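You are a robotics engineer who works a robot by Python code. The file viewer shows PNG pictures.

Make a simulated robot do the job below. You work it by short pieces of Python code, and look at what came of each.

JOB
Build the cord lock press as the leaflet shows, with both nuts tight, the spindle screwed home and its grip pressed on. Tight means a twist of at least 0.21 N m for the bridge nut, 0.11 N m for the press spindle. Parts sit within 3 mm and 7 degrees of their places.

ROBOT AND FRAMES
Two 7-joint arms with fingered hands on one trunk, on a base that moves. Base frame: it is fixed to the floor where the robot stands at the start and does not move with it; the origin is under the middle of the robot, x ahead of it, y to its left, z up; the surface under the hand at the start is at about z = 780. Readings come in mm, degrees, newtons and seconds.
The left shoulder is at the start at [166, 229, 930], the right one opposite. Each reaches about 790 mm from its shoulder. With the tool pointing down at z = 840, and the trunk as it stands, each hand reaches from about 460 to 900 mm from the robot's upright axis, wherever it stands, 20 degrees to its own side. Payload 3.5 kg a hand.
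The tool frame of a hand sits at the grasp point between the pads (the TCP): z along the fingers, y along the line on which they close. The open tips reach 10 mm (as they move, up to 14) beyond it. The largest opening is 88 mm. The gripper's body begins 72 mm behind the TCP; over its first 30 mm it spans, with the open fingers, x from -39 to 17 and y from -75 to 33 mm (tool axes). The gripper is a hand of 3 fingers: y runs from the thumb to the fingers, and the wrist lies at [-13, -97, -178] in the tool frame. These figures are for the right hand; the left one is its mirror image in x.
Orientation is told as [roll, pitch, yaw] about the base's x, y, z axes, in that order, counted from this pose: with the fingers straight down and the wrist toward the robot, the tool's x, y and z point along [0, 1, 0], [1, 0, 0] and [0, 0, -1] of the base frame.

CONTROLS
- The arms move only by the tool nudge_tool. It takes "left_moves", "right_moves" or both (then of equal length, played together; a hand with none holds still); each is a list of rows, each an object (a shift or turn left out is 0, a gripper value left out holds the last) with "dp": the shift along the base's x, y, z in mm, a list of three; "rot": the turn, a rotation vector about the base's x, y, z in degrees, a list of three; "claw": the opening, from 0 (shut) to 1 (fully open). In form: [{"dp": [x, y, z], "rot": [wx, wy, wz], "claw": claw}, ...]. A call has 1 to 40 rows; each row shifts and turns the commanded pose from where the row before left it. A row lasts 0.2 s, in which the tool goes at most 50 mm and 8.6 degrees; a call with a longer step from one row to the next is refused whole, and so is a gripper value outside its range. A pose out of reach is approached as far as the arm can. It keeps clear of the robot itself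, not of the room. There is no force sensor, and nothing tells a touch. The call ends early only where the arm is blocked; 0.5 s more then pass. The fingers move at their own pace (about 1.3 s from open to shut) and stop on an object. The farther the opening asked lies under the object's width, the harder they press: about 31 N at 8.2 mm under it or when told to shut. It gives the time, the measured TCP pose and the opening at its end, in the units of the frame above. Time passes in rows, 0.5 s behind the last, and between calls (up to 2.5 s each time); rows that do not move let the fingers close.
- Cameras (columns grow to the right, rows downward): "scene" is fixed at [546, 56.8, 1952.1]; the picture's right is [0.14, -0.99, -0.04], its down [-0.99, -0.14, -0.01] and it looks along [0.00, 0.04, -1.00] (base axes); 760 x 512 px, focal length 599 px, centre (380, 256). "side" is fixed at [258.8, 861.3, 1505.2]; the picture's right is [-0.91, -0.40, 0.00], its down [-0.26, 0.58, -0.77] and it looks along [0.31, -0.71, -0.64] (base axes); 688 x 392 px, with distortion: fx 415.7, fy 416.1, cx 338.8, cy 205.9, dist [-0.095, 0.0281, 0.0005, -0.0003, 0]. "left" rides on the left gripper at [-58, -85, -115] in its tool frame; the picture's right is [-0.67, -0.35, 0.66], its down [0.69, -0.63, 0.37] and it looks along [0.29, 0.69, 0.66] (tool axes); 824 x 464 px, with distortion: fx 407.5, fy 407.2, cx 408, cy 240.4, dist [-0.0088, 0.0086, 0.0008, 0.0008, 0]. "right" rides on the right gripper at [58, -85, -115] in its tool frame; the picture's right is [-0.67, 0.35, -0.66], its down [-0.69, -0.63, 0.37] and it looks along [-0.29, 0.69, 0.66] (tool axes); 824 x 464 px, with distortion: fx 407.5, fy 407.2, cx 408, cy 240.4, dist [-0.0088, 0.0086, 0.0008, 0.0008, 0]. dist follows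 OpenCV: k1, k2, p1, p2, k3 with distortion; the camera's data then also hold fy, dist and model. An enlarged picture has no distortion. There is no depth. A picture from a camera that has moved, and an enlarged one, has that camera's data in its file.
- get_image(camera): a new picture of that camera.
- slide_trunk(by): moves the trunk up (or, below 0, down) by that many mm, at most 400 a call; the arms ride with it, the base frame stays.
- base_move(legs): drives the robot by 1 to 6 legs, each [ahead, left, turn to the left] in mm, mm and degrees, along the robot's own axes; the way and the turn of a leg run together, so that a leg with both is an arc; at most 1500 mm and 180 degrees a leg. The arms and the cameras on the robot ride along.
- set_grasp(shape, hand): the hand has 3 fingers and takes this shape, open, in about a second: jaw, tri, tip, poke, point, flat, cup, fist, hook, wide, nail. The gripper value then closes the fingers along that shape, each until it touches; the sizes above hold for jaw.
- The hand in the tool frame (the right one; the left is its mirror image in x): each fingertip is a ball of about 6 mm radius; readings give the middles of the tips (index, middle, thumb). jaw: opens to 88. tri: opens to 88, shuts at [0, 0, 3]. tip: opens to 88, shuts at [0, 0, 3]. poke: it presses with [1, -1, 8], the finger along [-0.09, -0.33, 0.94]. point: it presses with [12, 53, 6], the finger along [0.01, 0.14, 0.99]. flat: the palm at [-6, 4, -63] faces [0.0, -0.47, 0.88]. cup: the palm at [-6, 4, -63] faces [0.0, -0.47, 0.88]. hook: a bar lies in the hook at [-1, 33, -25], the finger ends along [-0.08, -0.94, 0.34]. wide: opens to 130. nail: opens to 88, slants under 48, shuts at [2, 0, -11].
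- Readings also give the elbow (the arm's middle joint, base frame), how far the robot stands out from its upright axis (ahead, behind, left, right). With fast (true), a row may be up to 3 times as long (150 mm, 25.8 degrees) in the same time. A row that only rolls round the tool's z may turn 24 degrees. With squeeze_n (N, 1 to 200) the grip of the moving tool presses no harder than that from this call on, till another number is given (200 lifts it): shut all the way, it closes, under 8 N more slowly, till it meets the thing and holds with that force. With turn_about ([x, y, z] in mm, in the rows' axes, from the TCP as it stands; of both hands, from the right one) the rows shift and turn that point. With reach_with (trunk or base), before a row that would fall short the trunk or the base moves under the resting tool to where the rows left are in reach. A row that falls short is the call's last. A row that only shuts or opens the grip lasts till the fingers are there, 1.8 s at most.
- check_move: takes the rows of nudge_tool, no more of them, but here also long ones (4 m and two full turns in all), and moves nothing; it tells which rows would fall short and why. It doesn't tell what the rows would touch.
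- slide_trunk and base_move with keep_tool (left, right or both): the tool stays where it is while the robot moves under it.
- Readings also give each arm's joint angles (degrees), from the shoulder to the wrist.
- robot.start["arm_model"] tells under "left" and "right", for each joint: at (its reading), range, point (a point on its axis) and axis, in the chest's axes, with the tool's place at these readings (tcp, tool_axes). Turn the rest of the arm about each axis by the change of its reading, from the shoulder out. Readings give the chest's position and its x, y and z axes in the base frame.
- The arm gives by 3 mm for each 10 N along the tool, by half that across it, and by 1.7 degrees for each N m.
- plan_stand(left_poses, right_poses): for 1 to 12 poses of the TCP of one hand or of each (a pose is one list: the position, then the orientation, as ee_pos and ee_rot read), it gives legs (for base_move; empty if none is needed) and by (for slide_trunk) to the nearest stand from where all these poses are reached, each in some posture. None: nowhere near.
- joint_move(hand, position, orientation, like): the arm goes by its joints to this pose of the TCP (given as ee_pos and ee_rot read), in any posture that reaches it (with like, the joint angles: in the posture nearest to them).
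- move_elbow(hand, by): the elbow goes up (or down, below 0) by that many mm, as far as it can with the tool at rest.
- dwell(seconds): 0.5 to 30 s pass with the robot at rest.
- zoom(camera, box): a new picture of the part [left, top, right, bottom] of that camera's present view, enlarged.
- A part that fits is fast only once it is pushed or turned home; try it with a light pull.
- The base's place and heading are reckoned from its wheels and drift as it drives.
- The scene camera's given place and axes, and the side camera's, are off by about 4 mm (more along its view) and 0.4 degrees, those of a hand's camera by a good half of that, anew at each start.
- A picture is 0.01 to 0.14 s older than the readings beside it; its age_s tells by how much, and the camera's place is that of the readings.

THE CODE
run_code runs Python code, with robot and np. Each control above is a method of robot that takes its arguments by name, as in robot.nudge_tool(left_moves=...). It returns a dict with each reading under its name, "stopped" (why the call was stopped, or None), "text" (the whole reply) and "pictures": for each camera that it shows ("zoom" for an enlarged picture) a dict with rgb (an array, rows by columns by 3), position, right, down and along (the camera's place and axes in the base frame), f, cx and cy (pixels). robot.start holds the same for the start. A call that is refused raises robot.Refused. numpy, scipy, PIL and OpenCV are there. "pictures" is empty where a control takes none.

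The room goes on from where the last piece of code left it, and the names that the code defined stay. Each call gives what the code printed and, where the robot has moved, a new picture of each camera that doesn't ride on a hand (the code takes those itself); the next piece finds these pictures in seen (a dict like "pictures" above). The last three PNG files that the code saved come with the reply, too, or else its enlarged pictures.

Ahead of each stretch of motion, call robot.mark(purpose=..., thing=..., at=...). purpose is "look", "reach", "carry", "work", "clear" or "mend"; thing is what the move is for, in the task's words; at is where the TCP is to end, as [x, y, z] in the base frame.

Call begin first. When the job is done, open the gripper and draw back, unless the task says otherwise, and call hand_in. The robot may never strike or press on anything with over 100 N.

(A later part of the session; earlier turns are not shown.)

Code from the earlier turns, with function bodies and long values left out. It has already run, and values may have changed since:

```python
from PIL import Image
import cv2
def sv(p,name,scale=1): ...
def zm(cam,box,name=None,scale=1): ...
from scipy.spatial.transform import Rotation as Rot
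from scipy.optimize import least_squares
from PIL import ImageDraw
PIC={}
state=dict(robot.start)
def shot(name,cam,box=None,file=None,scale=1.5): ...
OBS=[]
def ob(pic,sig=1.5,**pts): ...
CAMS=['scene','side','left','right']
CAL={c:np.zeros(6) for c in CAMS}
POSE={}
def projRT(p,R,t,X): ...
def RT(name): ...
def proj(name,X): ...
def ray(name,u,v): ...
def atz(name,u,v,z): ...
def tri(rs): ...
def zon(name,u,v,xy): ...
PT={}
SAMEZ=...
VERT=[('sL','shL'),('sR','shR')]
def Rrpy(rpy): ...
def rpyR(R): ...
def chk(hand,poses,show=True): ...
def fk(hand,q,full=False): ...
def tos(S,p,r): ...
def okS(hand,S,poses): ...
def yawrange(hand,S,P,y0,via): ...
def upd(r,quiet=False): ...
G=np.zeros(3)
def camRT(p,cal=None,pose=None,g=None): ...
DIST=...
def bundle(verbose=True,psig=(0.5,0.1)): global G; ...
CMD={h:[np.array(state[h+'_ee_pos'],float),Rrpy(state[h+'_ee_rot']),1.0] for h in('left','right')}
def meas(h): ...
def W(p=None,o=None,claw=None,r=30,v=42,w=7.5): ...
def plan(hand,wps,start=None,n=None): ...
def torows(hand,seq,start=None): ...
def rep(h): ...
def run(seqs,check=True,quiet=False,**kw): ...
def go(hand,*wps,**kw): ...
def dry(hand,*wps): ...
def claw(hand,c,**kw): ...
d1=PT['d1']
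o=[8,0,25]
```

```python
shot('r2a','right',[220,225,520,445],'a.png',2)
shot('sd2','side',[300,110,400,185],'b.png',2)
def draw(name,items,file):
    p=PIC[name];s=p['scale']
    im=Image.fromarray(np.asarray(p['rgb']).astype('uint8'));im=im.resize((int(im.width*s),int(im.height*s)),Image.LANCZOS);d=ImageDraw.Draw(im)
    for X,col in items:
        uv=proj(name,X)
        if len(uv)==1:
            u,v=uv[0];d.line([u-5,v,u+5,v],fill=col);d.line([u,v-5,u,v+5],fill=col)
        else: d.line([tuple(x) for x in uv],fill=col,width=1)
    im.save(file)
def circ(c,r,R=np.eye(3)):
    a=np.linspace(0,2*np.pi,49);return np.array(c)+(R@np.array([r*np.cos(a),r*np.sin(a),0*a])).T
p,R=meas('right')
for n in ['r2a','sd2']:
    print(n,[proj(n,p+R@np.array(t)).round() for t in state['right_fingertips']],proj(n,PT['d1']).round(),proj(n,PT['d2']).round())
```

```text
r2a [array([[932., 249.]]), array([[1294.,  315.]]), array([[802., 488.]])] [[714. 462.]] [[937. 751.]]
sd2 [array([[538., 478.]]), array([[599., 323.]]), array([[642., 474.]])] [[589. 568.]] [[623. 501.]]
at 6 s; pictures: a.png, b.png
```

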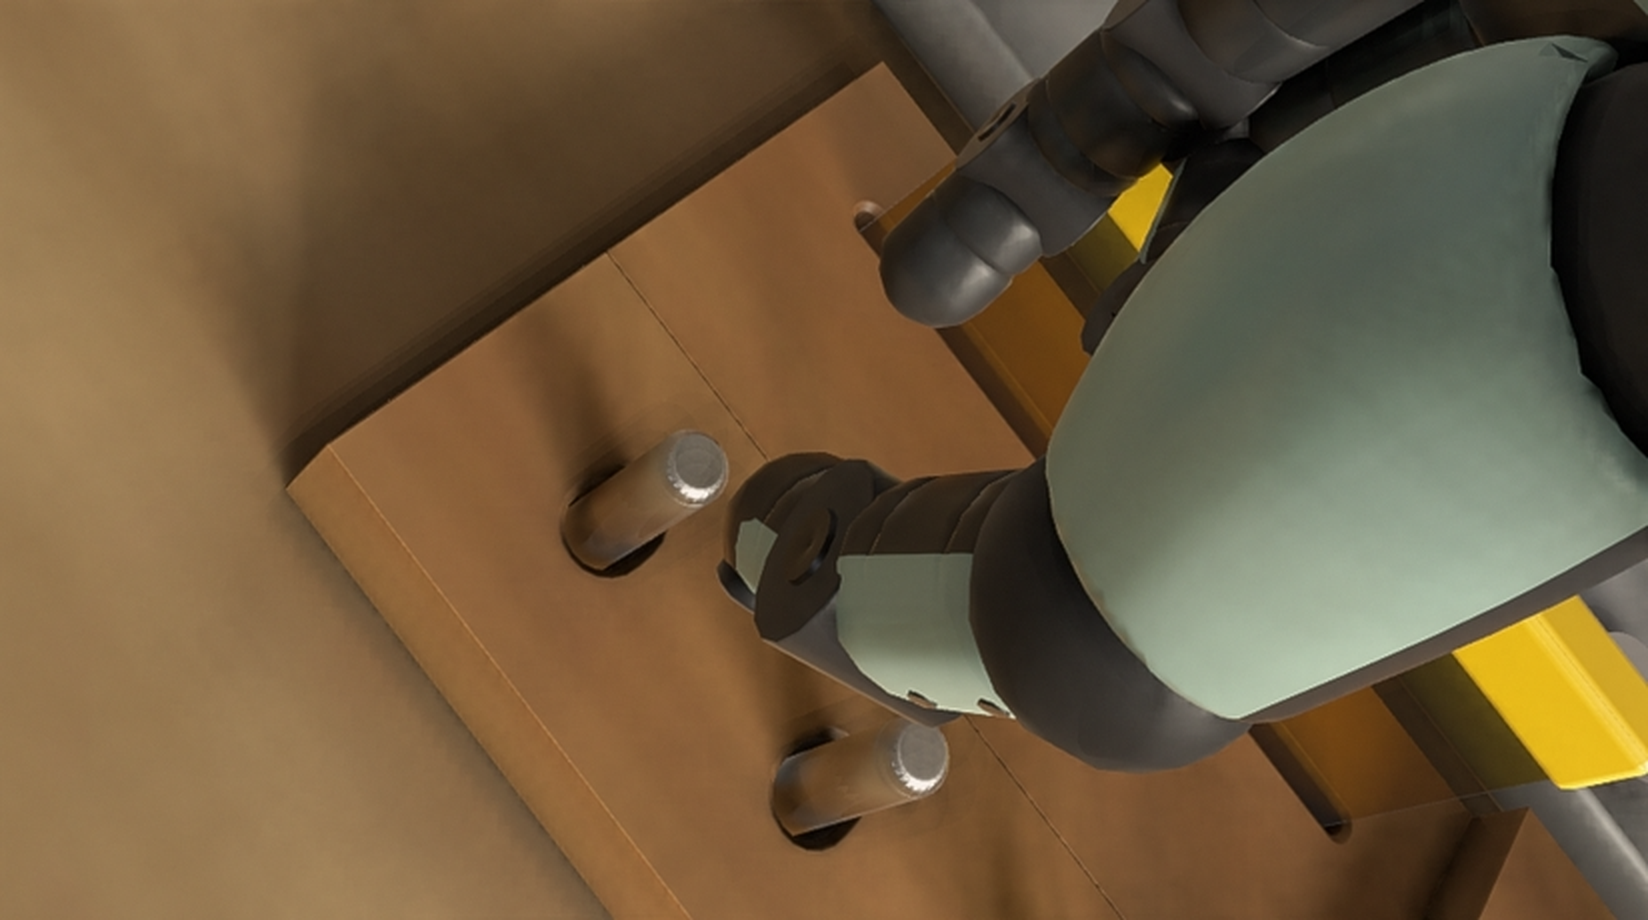

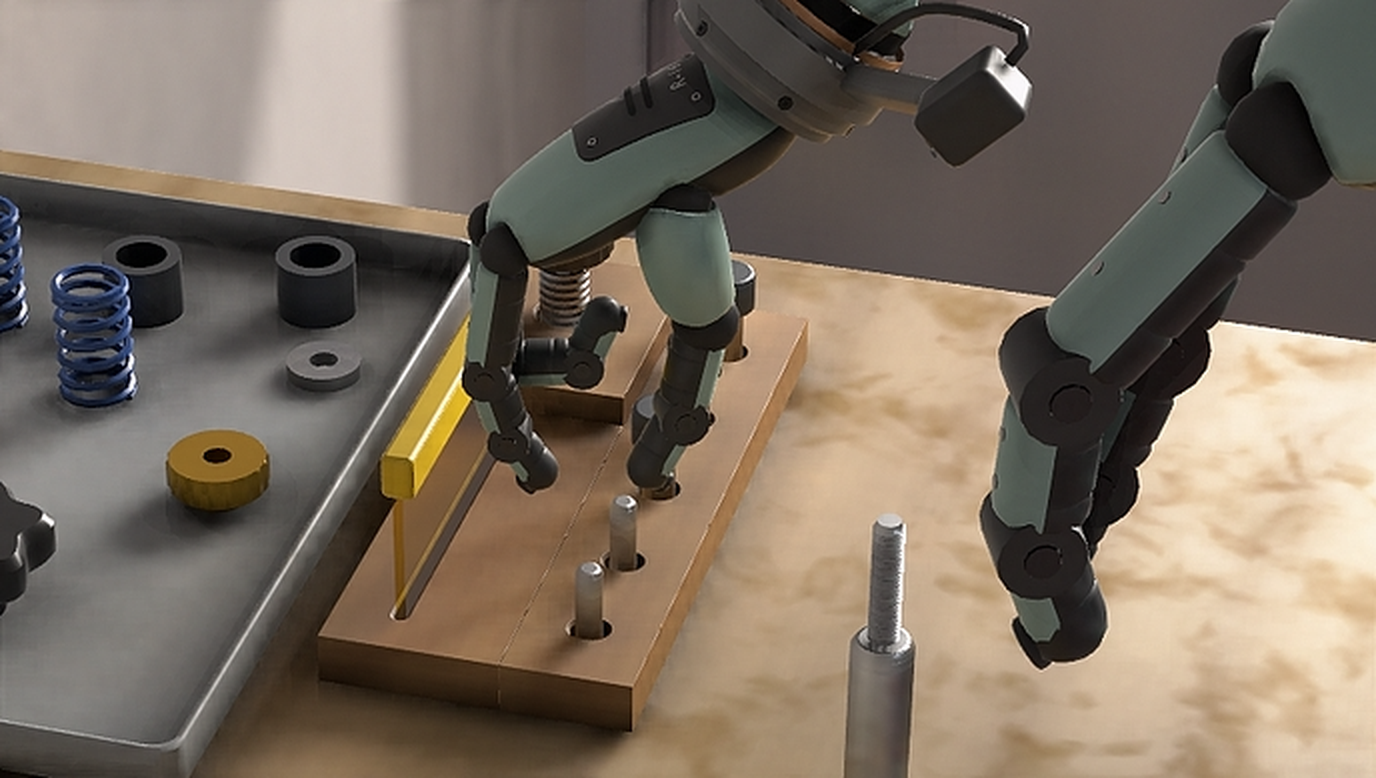

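```python
ob('r2a',3,d1=(697,465),d2=(920,755),oFL=(882,62),oNL=(329,445))
ob('r2',2,w2=(948,271))
TIPOBS=[]   # pic, world point by the readings, u,v, sigma in px
def tipob(pic,X,u,v,smm=0.7):
    p=PIC[pic];d=np.linalg.norm(np.array(X)-p['position']);TIPOBS.append((pic,np.array(X),u/p['scale'],v/p['scale'],smm*p['f']/d))
p,R=meas('right');T=[p+R@np.array(t) for t in state['right_fingertips']]
tipob('r2a',T[0],940,267);tipob('sd2',T[0],540,470,1.0);tipob('sd2',T[2],646,467,1.0)
import inspect
src='''
def bundle(verbose=True,psig=(0.6,0.1)):
    global G
    names=sorted({o[1] for o in OBS})
    for n in names:
        if n not in PT:
            rs=[ray(o[0],o[2]*PIC[o[0]]['scale'],o[3]*PIC[o[0]]['scale']) for o in OBS if o[1]==n]
            PT[n]=tri(rs) if len(rs)>1 else rs[0][0]+rs[0][1]*(810-rs[0][0][2])/rs[0][1][2]
    poses=sorted({(PIC[o[0]]['cam'],PIC[o[0]]['stamp']) for o in OBS if PIC[o[0]]['cam'] in('left','right')})
    ix={n:i for i,n in enumerate(names)}
    byp={}
    for o in OBS: byp.setdefault(o[0],[]).append(o)
    byp={k:(np.array([ix[o[1]] for o in v]),np.array([[o[2],o[3]] for o in v]),np.array([o[4] for o in v])) for k,v in byp.items()}
    sc=np.array([1,1,1,1e-3,1e-3,1e-3]);n0=27+6*len(poses)
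    def un(x):
        cal={c:x[6*i:6*i+6]*sc for i,c in enumerate(CAMS)}
        po={k:x[27+6*i:33+6*i]*sc for i,k in enumerate(poses)}
        return cal,x[24:27]*[1,1,1e-3],po,x[n0:].reshape(-1,3)
    def f(x):
        cal,g,po,X=un(x);r=[g/[8,8,.01]]
        for k,(ii,uv,sg) in byp.items():
            p=PIC[k];R,t=camRT(p,cal[p['cam']],po.get((p['cam'],p['stamp'])),g)
            r.append(((projRT(p,R,t,X[ii])-uv)/sg[:,None]).ravel())
        for k,Xw,u,v,sg in TIPOBS:
            p=PIC[k];R,t=camRT(p,cal[p['cam']],None,g);r.append((projRT(p,R,t,Xw)[0]-[u,v])/sg)
        for c in CAMS:
            s=np.array([3,3,5,.005,.005,.005]) if c in('scene','side') else np.array([1.6,1.6,2.5,.003,.003,.003])
            r.append(cal[c]/s)
        for k in poses: r.append(po[k]/np.array([psig[0]]*3+[np.radians(psig[1])]*3))
        for gg in SAMEZ:
            z=X[[ix[n] for n in gg if n in ix],2]
            if len(z)>1:r.append((z-z.mean())/0.1)
        for a,b in VERT:
            if a in ix and b in ix: r.append((X[ix[a],:2]-X[ix[b],:2])/0.1)
        for a,b,d in DIST:
            if a in ix and b in ix: r.append([(np.linalg.norm(X[ix[a]]-X[ix[b]])-d)/0.15])
        return np.concatenate(r)
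    x0=np.concatenate([CAL[c]/sc for c in CAMS]+[G/[1,1,1e-3]]+[POSE.get(k,np.zeros(6))/sc for k in poses]+[PT[n] for n in names])
    s=least_squares(f,x0,loss='soft_l1',f_scale=2,max_nfev=15)
    cal,G,po,X=un(s.x);CAL.update(cal);POSE.update(po)
    for n in names: PT[n]=X[ix[n]].copy()
    C=np.linalg.inv(s.jac.T@s.jac+1e-9*np.eye(len(x0)));sdall=np.sqrt(np.diag(C));sd=sdall[n0:].reshape(-1,3)
    print('cost',round(s.cost,1),'n',len(s.fun)-len(x0),'G',G[:2].round(1),np.degrees(G[2]).round(2))
    for i,c in enumerate(CAMS): print(c,CAL[c][:3].round(2),np.degrees(CAL[c][3:]).round(3),sdall[6*i:6*i+3].round(1))
    last=sorted(poses,key=lambda k:k[1])[-2:]
    for k in last: print(' pose',k,POSE[k][:3].round(2),np.degrees(POSE[k][3:]).round(2))
    for o in OBS:
        e=(proj(o[0],PT[o[1]])[0]/PIC[o[0]]['scale']-o[2:4])/o[4]
        if np.abs(e).max()>3: print(' outl',o[0],o[1],e.round(1))
    for n in names:
        if verbose is True or (verbose and n in verbose): print(n,PT[n].round(1),sd[ix[n]].round(1))
'''
exec(src)
bundle(['d1','d2','hL','hR','sL','sR','BL','BR','n2','w2','oNL'])
print(atz('r2a',613,521,PT['oNL'][2]),atz('r2a',818,788,PT['oNL'][2]))
```

```text
cost 27.1 n 204 G [-1.7 -1.9] 0.07
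scene [-0.82 -1.99  2.39] [ 0.061  0.037 -0.094] [2.  2.  1.2]
side [-0.76  1.71  4.06] [ 0.143 -0.034  0.061] [1.9 1.7 1.8]
left [-1.57  1.62 -0.78] [-0.043 -0.217  0.165] [1.2 1.1 1.1]
right [ 0.52 -0.47  3.46] [-0.005 -0.176  0.007] [0.6 0.7 1. ]
 pose ('right', 1) [-0.2  -0.06  0.32] [-0.   -0.03  0.08]
 pose ('right', 3) [ 0.36 -0.04  0.08] [-0.02  0.04 -0.  ]
BL [411.8 435.1 807.3] [1.3 1.  1.2]
BR [430.9 353.3 807.3] [1.2 1.  1.2]
d1 [671.  -85.7 815.2] [0.8 0.8 0.9]
d2 [ 676.1 -122.3  815.2] [0.8 0.8 0.9]
hL [521.6 153.3 798.4] [0.9 0.9 0.9]
hR [533.   70.1 798.4] [0.8 0.9 0.9]
n2 [ 940.7 -116.9  797.7] [1.  1.1 1.1]
oNL [647.8 -63.8 794.4] [0.8 0.8 0.9]
sL [517.6 180.9 942.6] [0.9 0.9 1. ]
sR [536.9  42.3 942.6] [0.8 0.8 1. ]
w2 [914.1   6.4 787.8] [1.  1.  1.1]
[670.75581079 -85.66720116 794.39765861] [ 675.82613192 -122.25142936  794.39765861]
at 6 s; pictures: none, as the robot has not moved
```

```python
def true(h,pic=None):
    p,R=meas(h)
    if pic is None: return p,R
    R1,t1=RT(pic);R0_,t0=camRT(PIC[pic]);D=R1@R0_.T
    return D@(p-t0)+t1,D@R
def locate(pic,sig=2.5,psig=(0.6,0.1),**pts):
    p=PIC[pic];key=(p['cam'],p['stamp'])
    if pts: ob(pic,sig,**pts)
    oo=[o for o in OBS if (PIC[o[0]]['cam'],PIC[o[0]]['stamp'])==key and o[1] in PT]
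    sc=np.array([1,1,1,1e-3,1e-3,1e-3])
    def f(x):
        r=[x*sc/np.array([psig[0]]*3+[np.radians(psig[1])]*3)]
        for o in oo:
            q=PIC[o[0]];r.append((projRT(q,*camRT(q,None,x*sc),PT[o[1]])[0]-o[2:4])/o[4])
        return np.concatenate(r)
    s=least_squares(f,np.zeros(6));POSE[key]=s.x*sc
    print('locate',(true(p['cam'],pic)[0]-meas(p['cam'])[0]).round(2),'res',s.fun[6:].round(1))
PIN=np.array([0.4,0,2.6])
p,R=true('right','r2a');err=p-CMD['right'][0];print(err)
tgt=PT['d1']+[0,0,-6.5]-CMD['right'][1]@PIN-err*[1,1,0.7]
robot.mark(purpose='reach',thing='dowel',at=tgt.tolist())
go('right',W(tgt,claw=0.24,v=15))
claw('right',0,squeeze_n=25)
shot('r3','right',[220,225,520,445],'a.png',2)
shot('sd3','side',[310,130,390,185],'b.png',2)
```

```text
[ 0.72469183 -1.05409561 -1.21503755]
right t 7.6 pos [669.9 -86.4 812.4] rot [7.8, -0.3, 25.2] err [-0.7 -1.1  0.3] [-0.1 -0.4  0.2] w 21.8 tips [[-0.3, 17.6, 3.3], [-7.5, -2.9, -39.8], [0.0, -17.6, 3.1]]
right t 9.1 pos [669.6 -86.2 812.6] rot [7.8, -0.3, 25.2] err [-1.  -0.9  0.5] [-0.1 -0.4  0.2] w 4.7 tips [[3.8, -10.2, -4.7], [-7.9, -2.9, -43.6], [-4.1, 5.5, -4.4]]
at 9 s; pictures: scene, side, a.png, b.png
```

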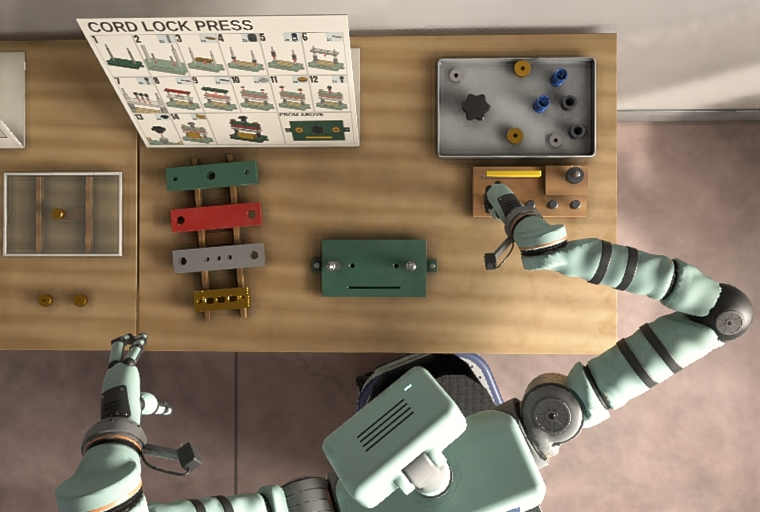

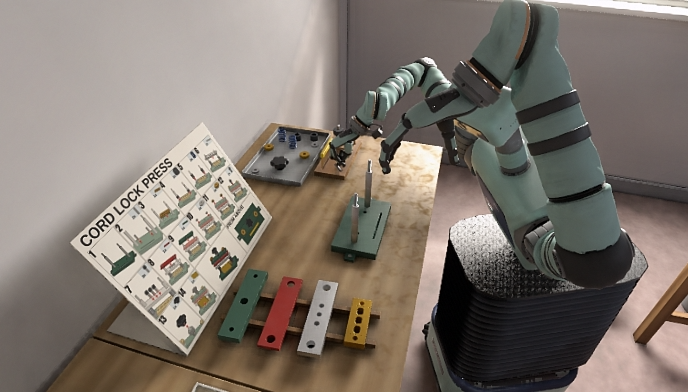

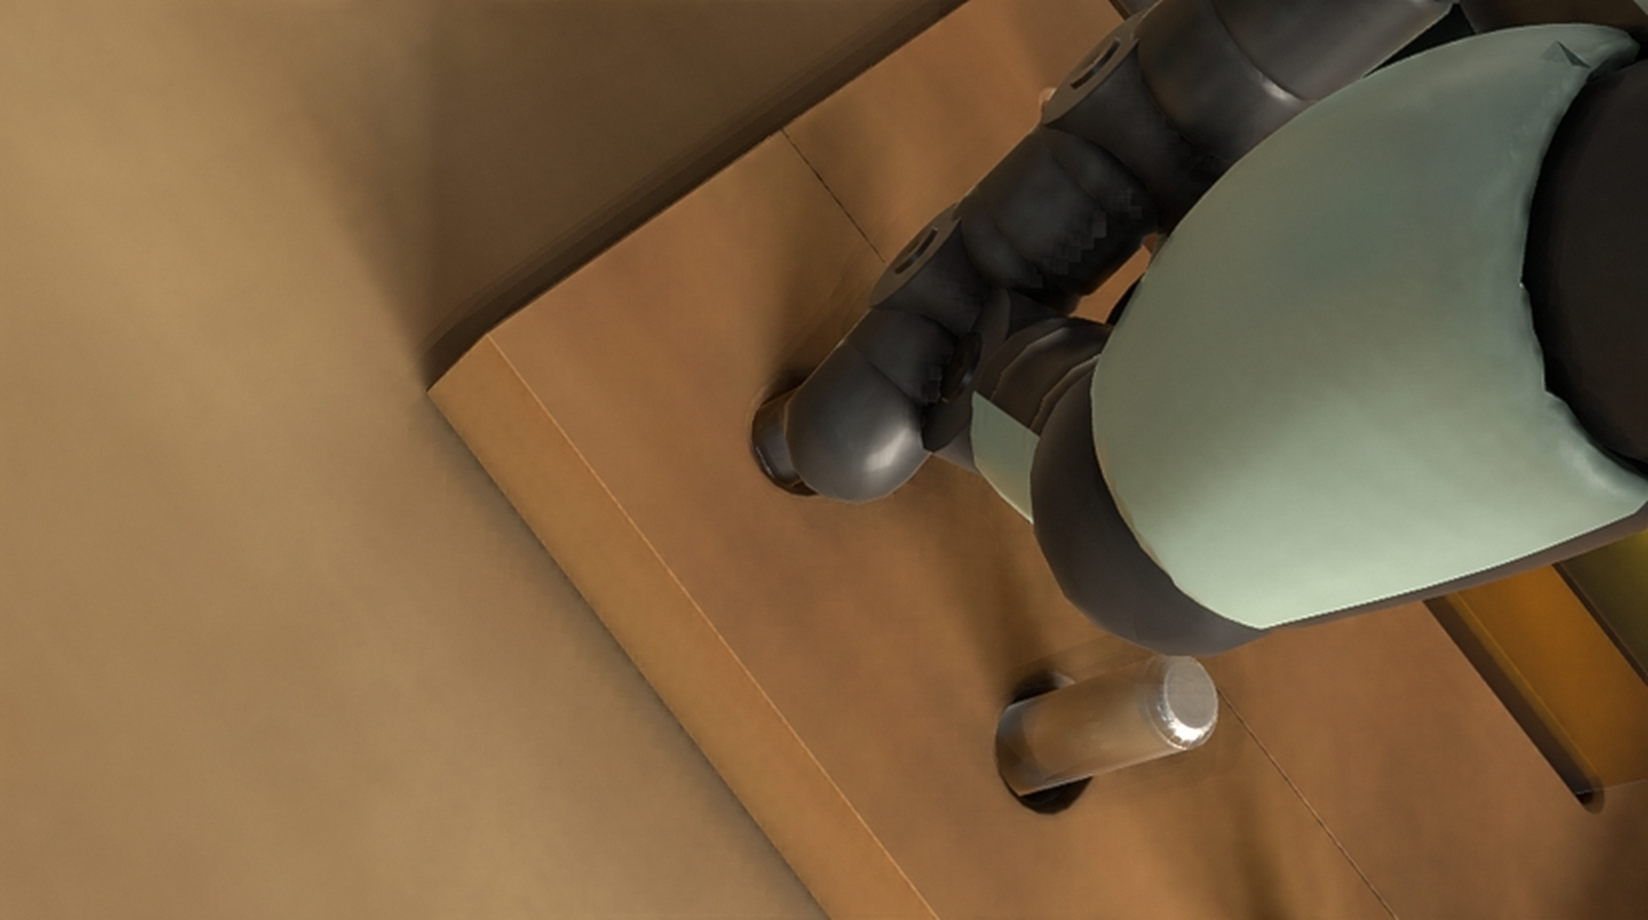

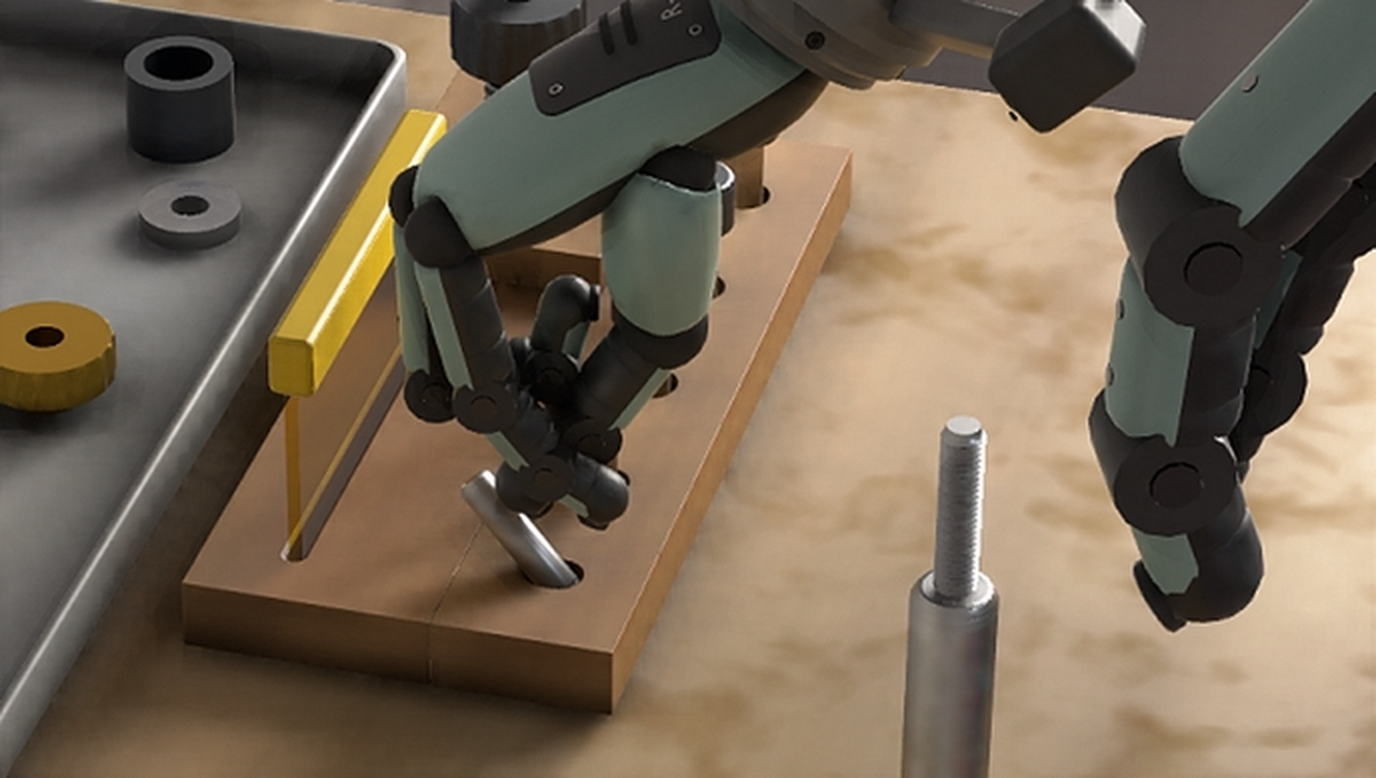

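```python
shot('sd4','side',[325,150,365,177],'a.png',1.6)
shot('sc4','scene',[460,170,550,230],'b.png',1.6)
r=shot('l4','left',[700,60,824,200],'c.png',1)
```

```text
at 9 s; pictures: a.png, b.png, c.png
```

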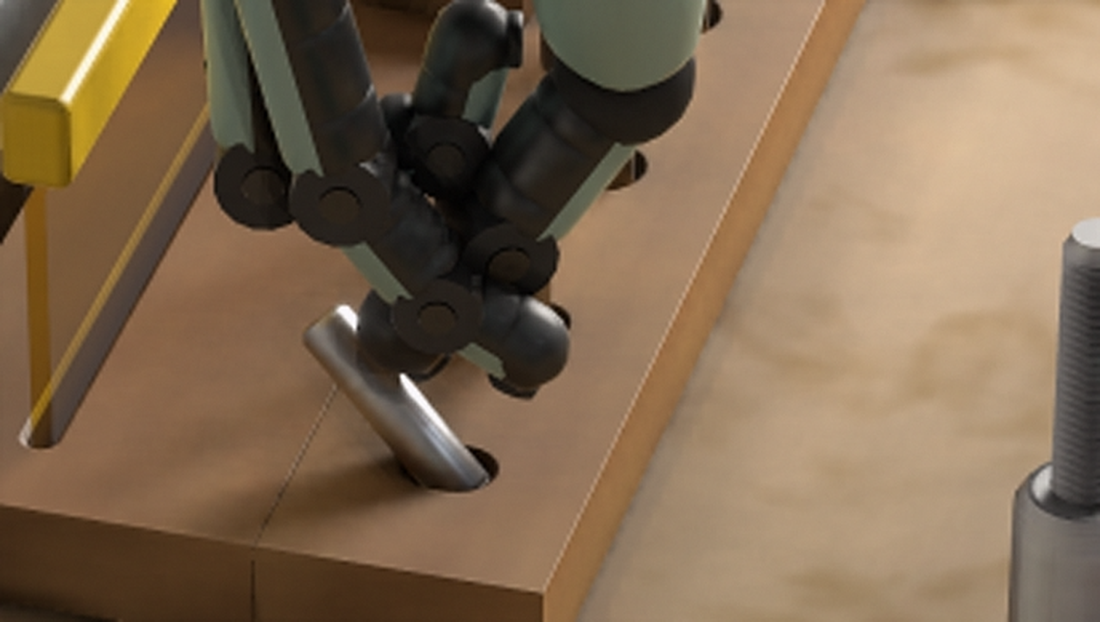

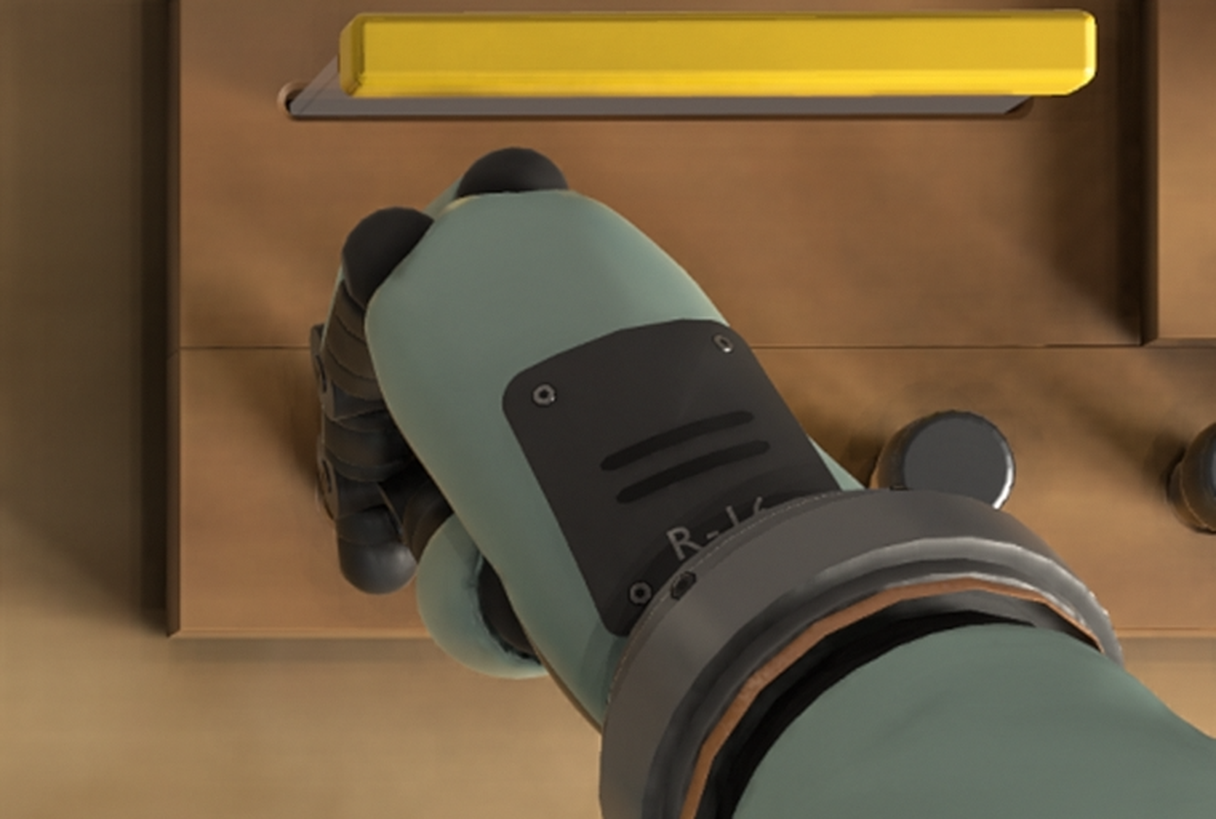

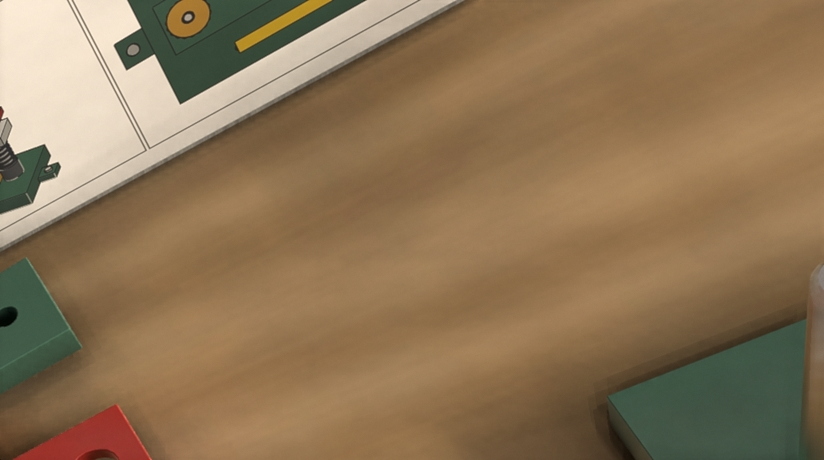

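```python
p=CMD['right'][0]
robot.mark(purpose='mend',thing='dowel',at=(p+[0,0,40]).tolist())
go('right',W(p+[0,0,20],v=8,r=5),W(p+[0,0,40],claw=0.35,v=8))
shot('r5','right',[220,225,520,445],'a.png',2)
shot('sd5','side',[310,135,380,182],'b.png',2)
```

```text
right t 11.1 pos [670.  -87.4 853. ] rot [7.9, -0.2, 25.1] err [-0.6 -2.1  0.9] [-0.  -0.2  0.1] w 29.9 tips [[0.2, 20.8, 3.2], [-8.0, -2.9, -39.7], [-0.4, -21.0, 2.2]]
at 11 s; pictures: scene, side, a.png, b.png
```

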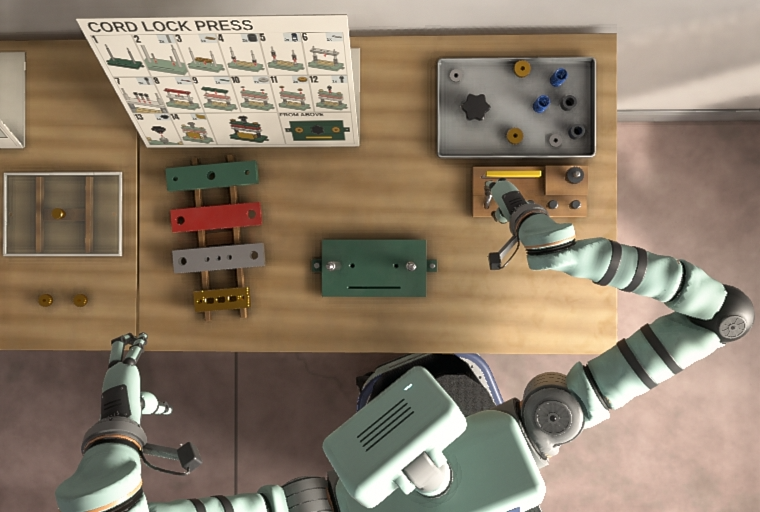

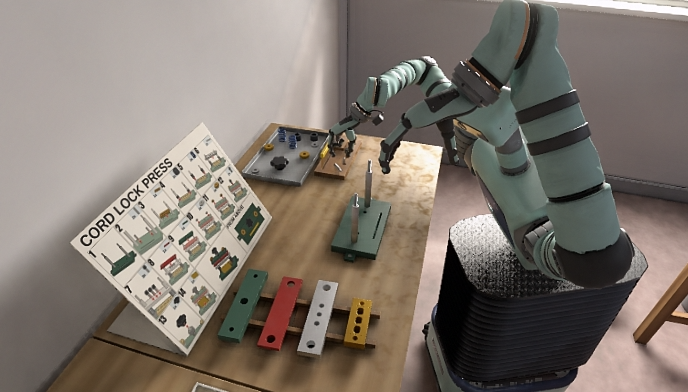

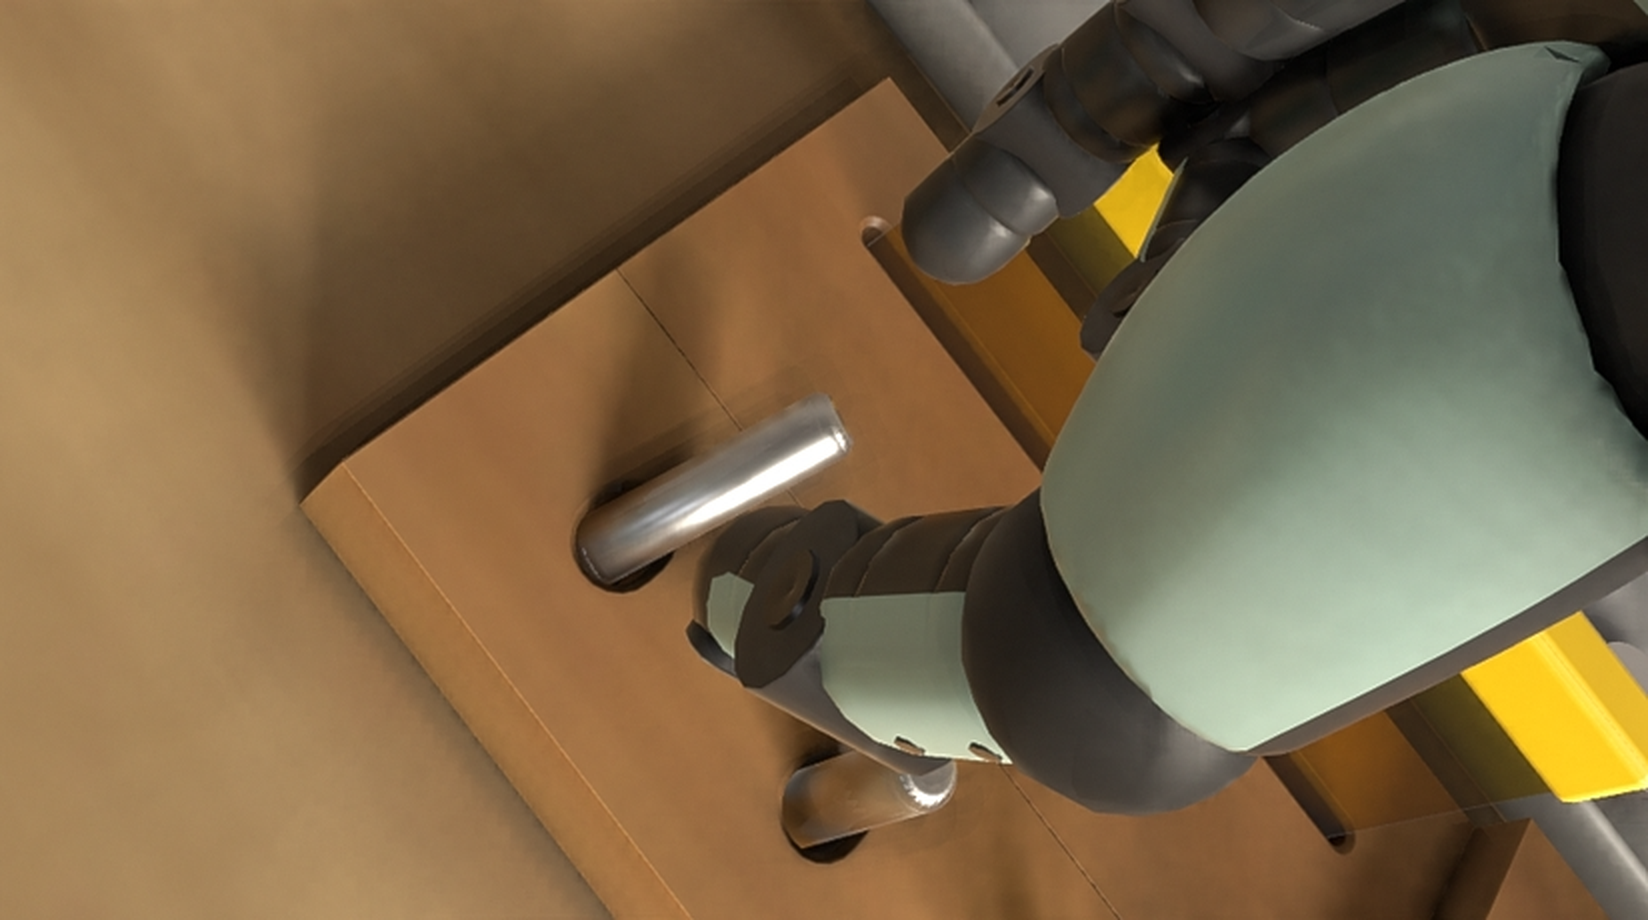

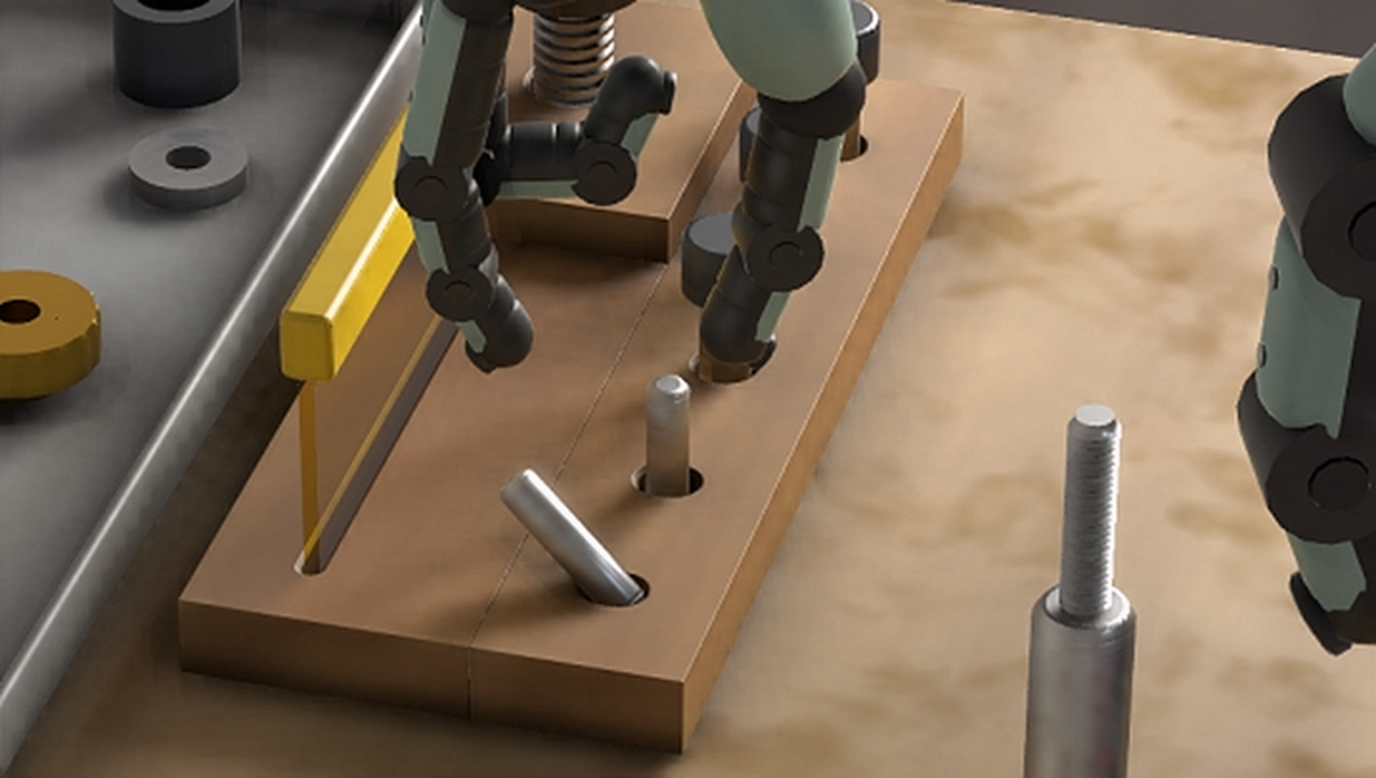

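```python
locate('r5',oFL=(888,77),oNL=(343,462))
top=tri([ray('r5',833,422),ray('sd5',514,482)]);bot=tri([ray('r5',600,558),ray('sd5',630,598)])
ax=top-bot;print(top,bot,np.linalg.norm(ax),'tilt',np.degrees(np.arccos(ax[2]/np.linalg.norm(ax))),'dir',np.degrees(np.arctan2(ax[1],ax[0])))
shot('sc5','scene',[460,170,550,230],'a.png',1.6)
print(proj('sc5',[top,bot]))
# guard
print('guard top',tri([ray('sc_hold',258,283),ray('sd_tray',1138,541)]),tri([ray('sc_hold',886,280),ray('sd_tray',1265,327)]))
```

```text
locate [ 0.92 -0.09  0.31] res [-0.1  0.3  0.5 -0.5]
[691.49386535 -87.69784438 810.66486856] [667.94538913 -86.46691327 792.58607462] 29.713443314298726 tilt 52.52333993919658 dir -2.9922541972163947
[[407.67643984 335.23219346]
 [357.54097888 512.02663451]]
guard top [724.93333086 -71.99059115 847.64558942] [ 738.5413732  -168.43572813  847.1515676 ]
at 11 s; pictures: a.png
```

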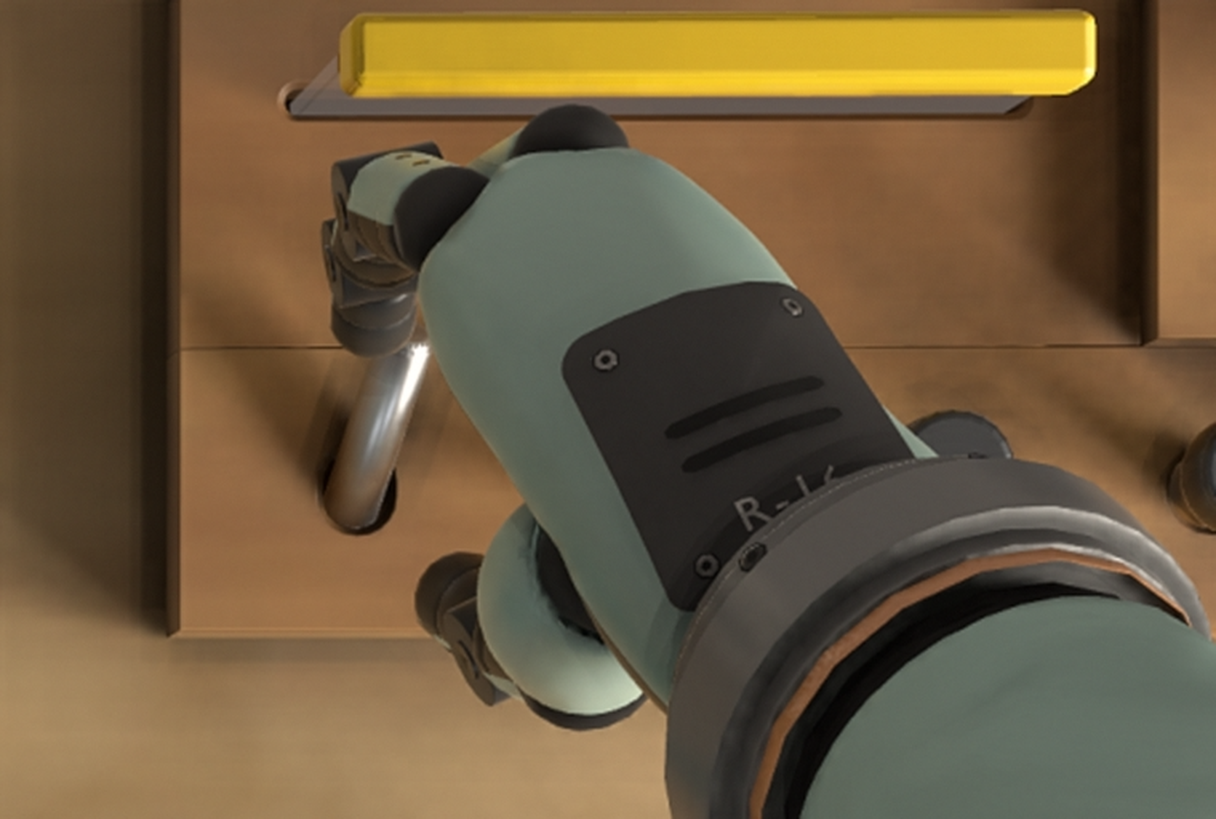

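```python
o=[-10,0,87];Rr=Rrpy(o)
err=np.array([0.3,-1.5,0.5])
fork=np.array([692,-87.7,803.5]);tg=fork-Rr@np.array([0,0,3])-err
robot.mark(purpose='mend',thing='dowel',at=tg.tolist())
go('right',W(tg+[-3,0,42],o,claw=0.25,r=12),W(tg+[0,0,3],v=14))
shot('r6','right',[220,200,520,420],'a.png',2)
shot('sd6','side',[310,135,380,182],'b.png',2)
```

```text
right t 14.2 pos [690.3 -88.6 809.5] rot [-10.0, 0.0, 86.9] err [-0.9 -2.4  0.5] [ 0.  -0.  -0.1] w 23.4 tips [[-0.2, 17.4, 3.1], [-7.0, -4.5, -40.1], [-0.5, -18.2, 1.8]]
at 14 s; pictures: scene, side, a.png, b.png
```

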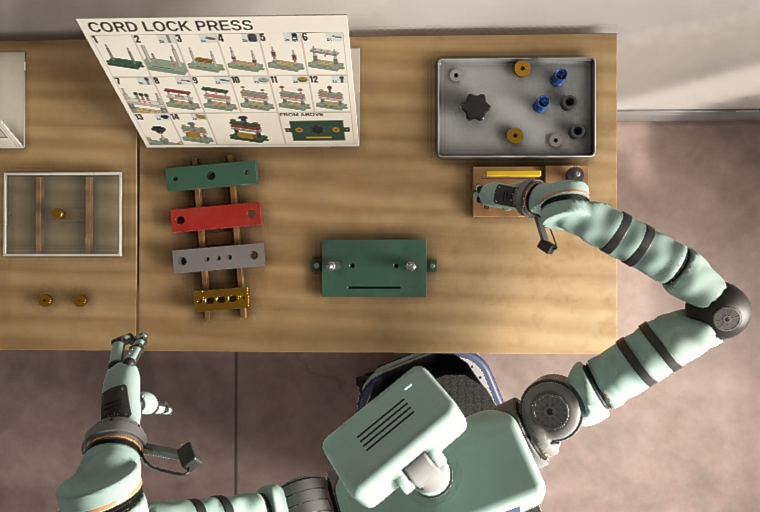

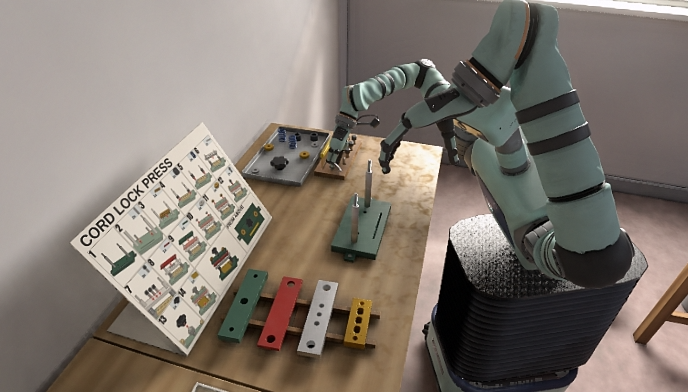

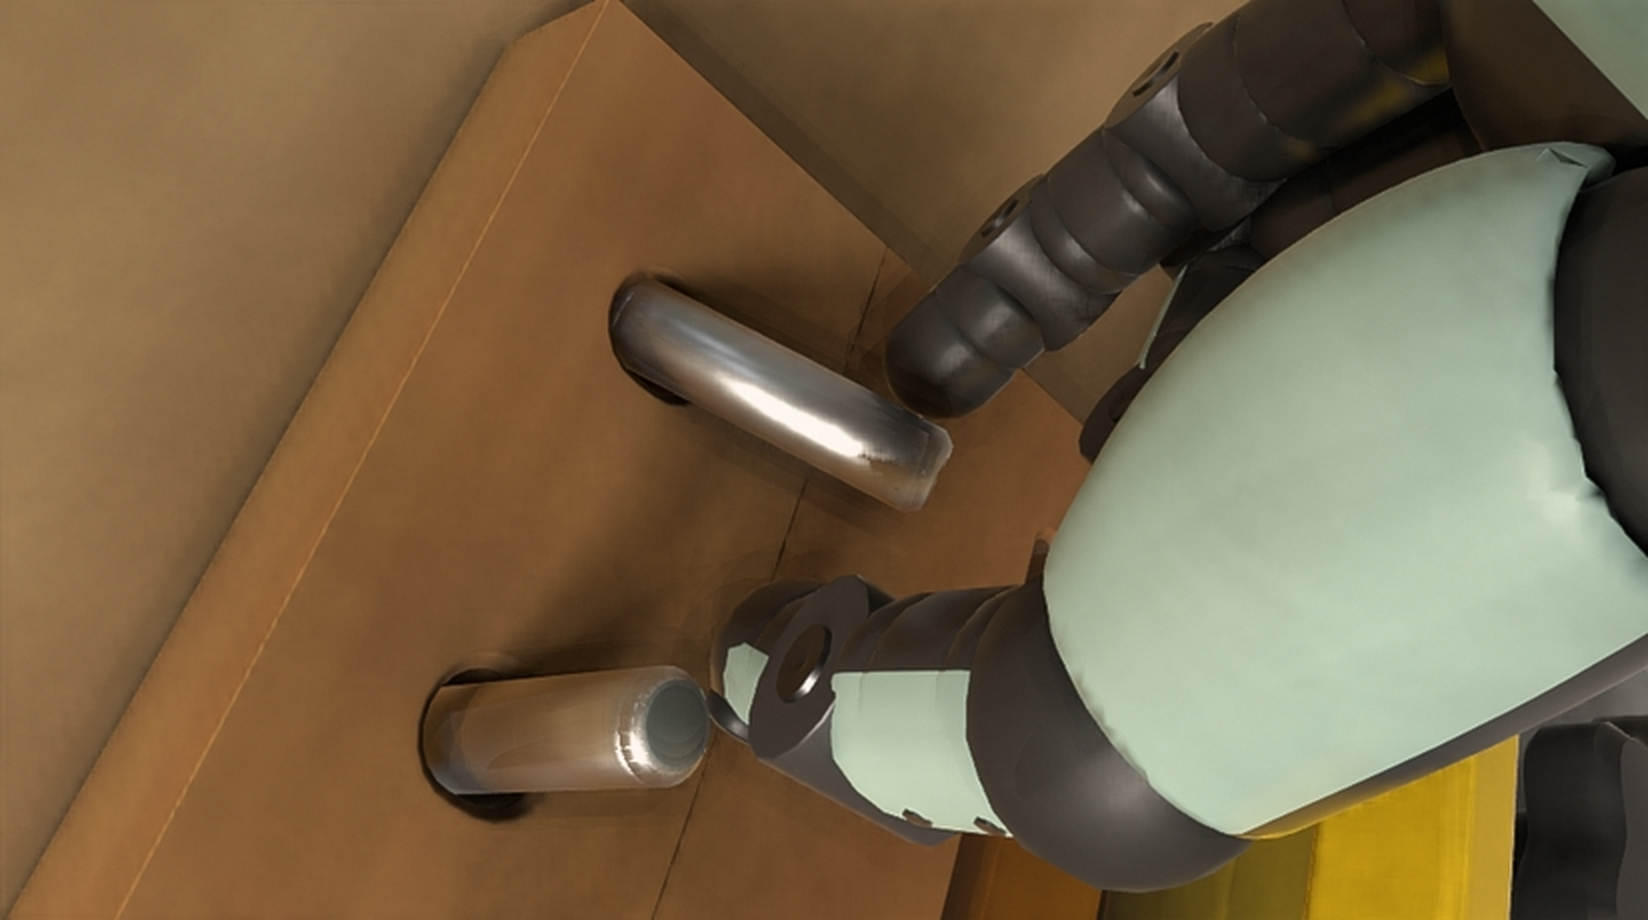

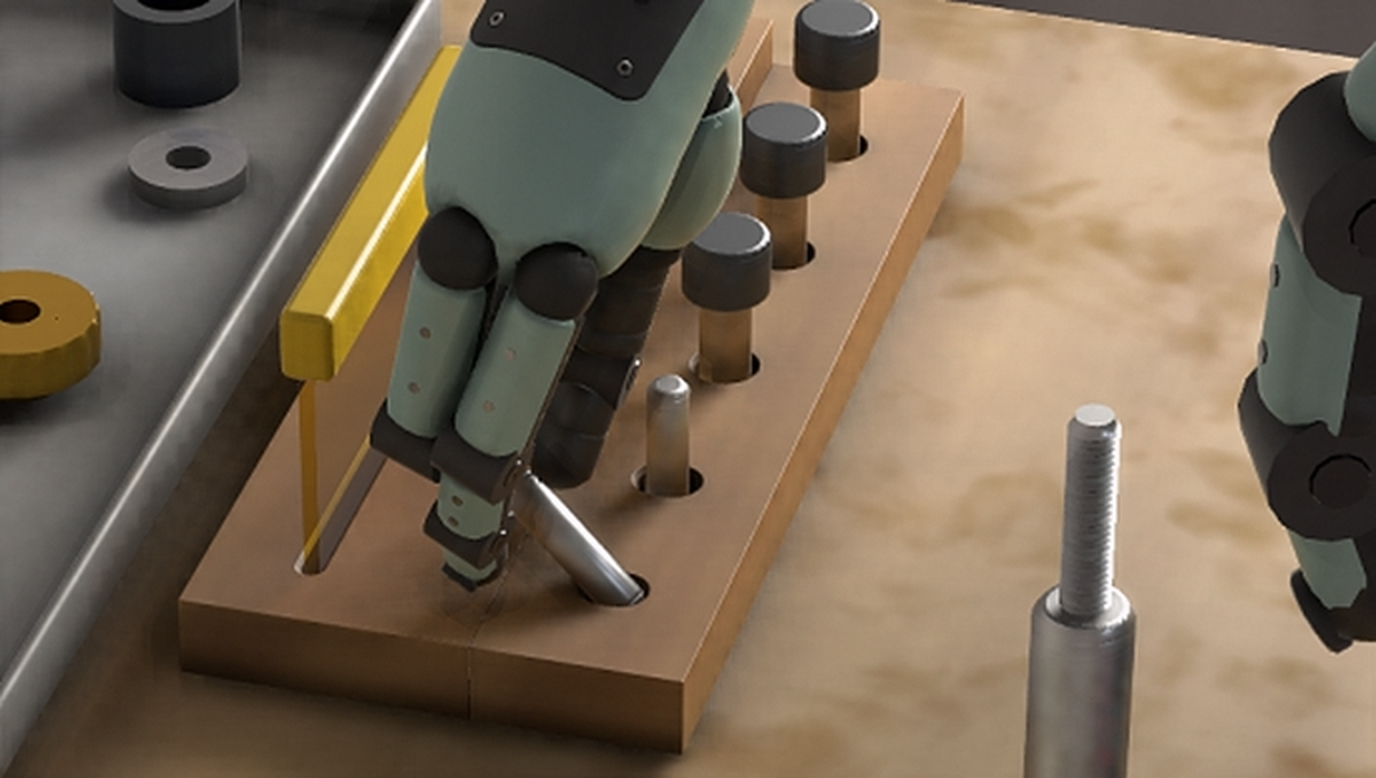

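```python
shot('r6b','right',[150,130,550,355],'a.png',2)
ob('r6',3,d2=(675,718),dt=(928,468));ob('r5',3,dt=(833,422));ob('sd5',3,dt=(514,482))
print(proj('r6b',[PT['oNL'],PT['oFL']]))
```

```text
[[ 706.64848265  290.35617803]
 [1250.91285662  789.3570047 ]]
at 14 s; pictures: a.png
```

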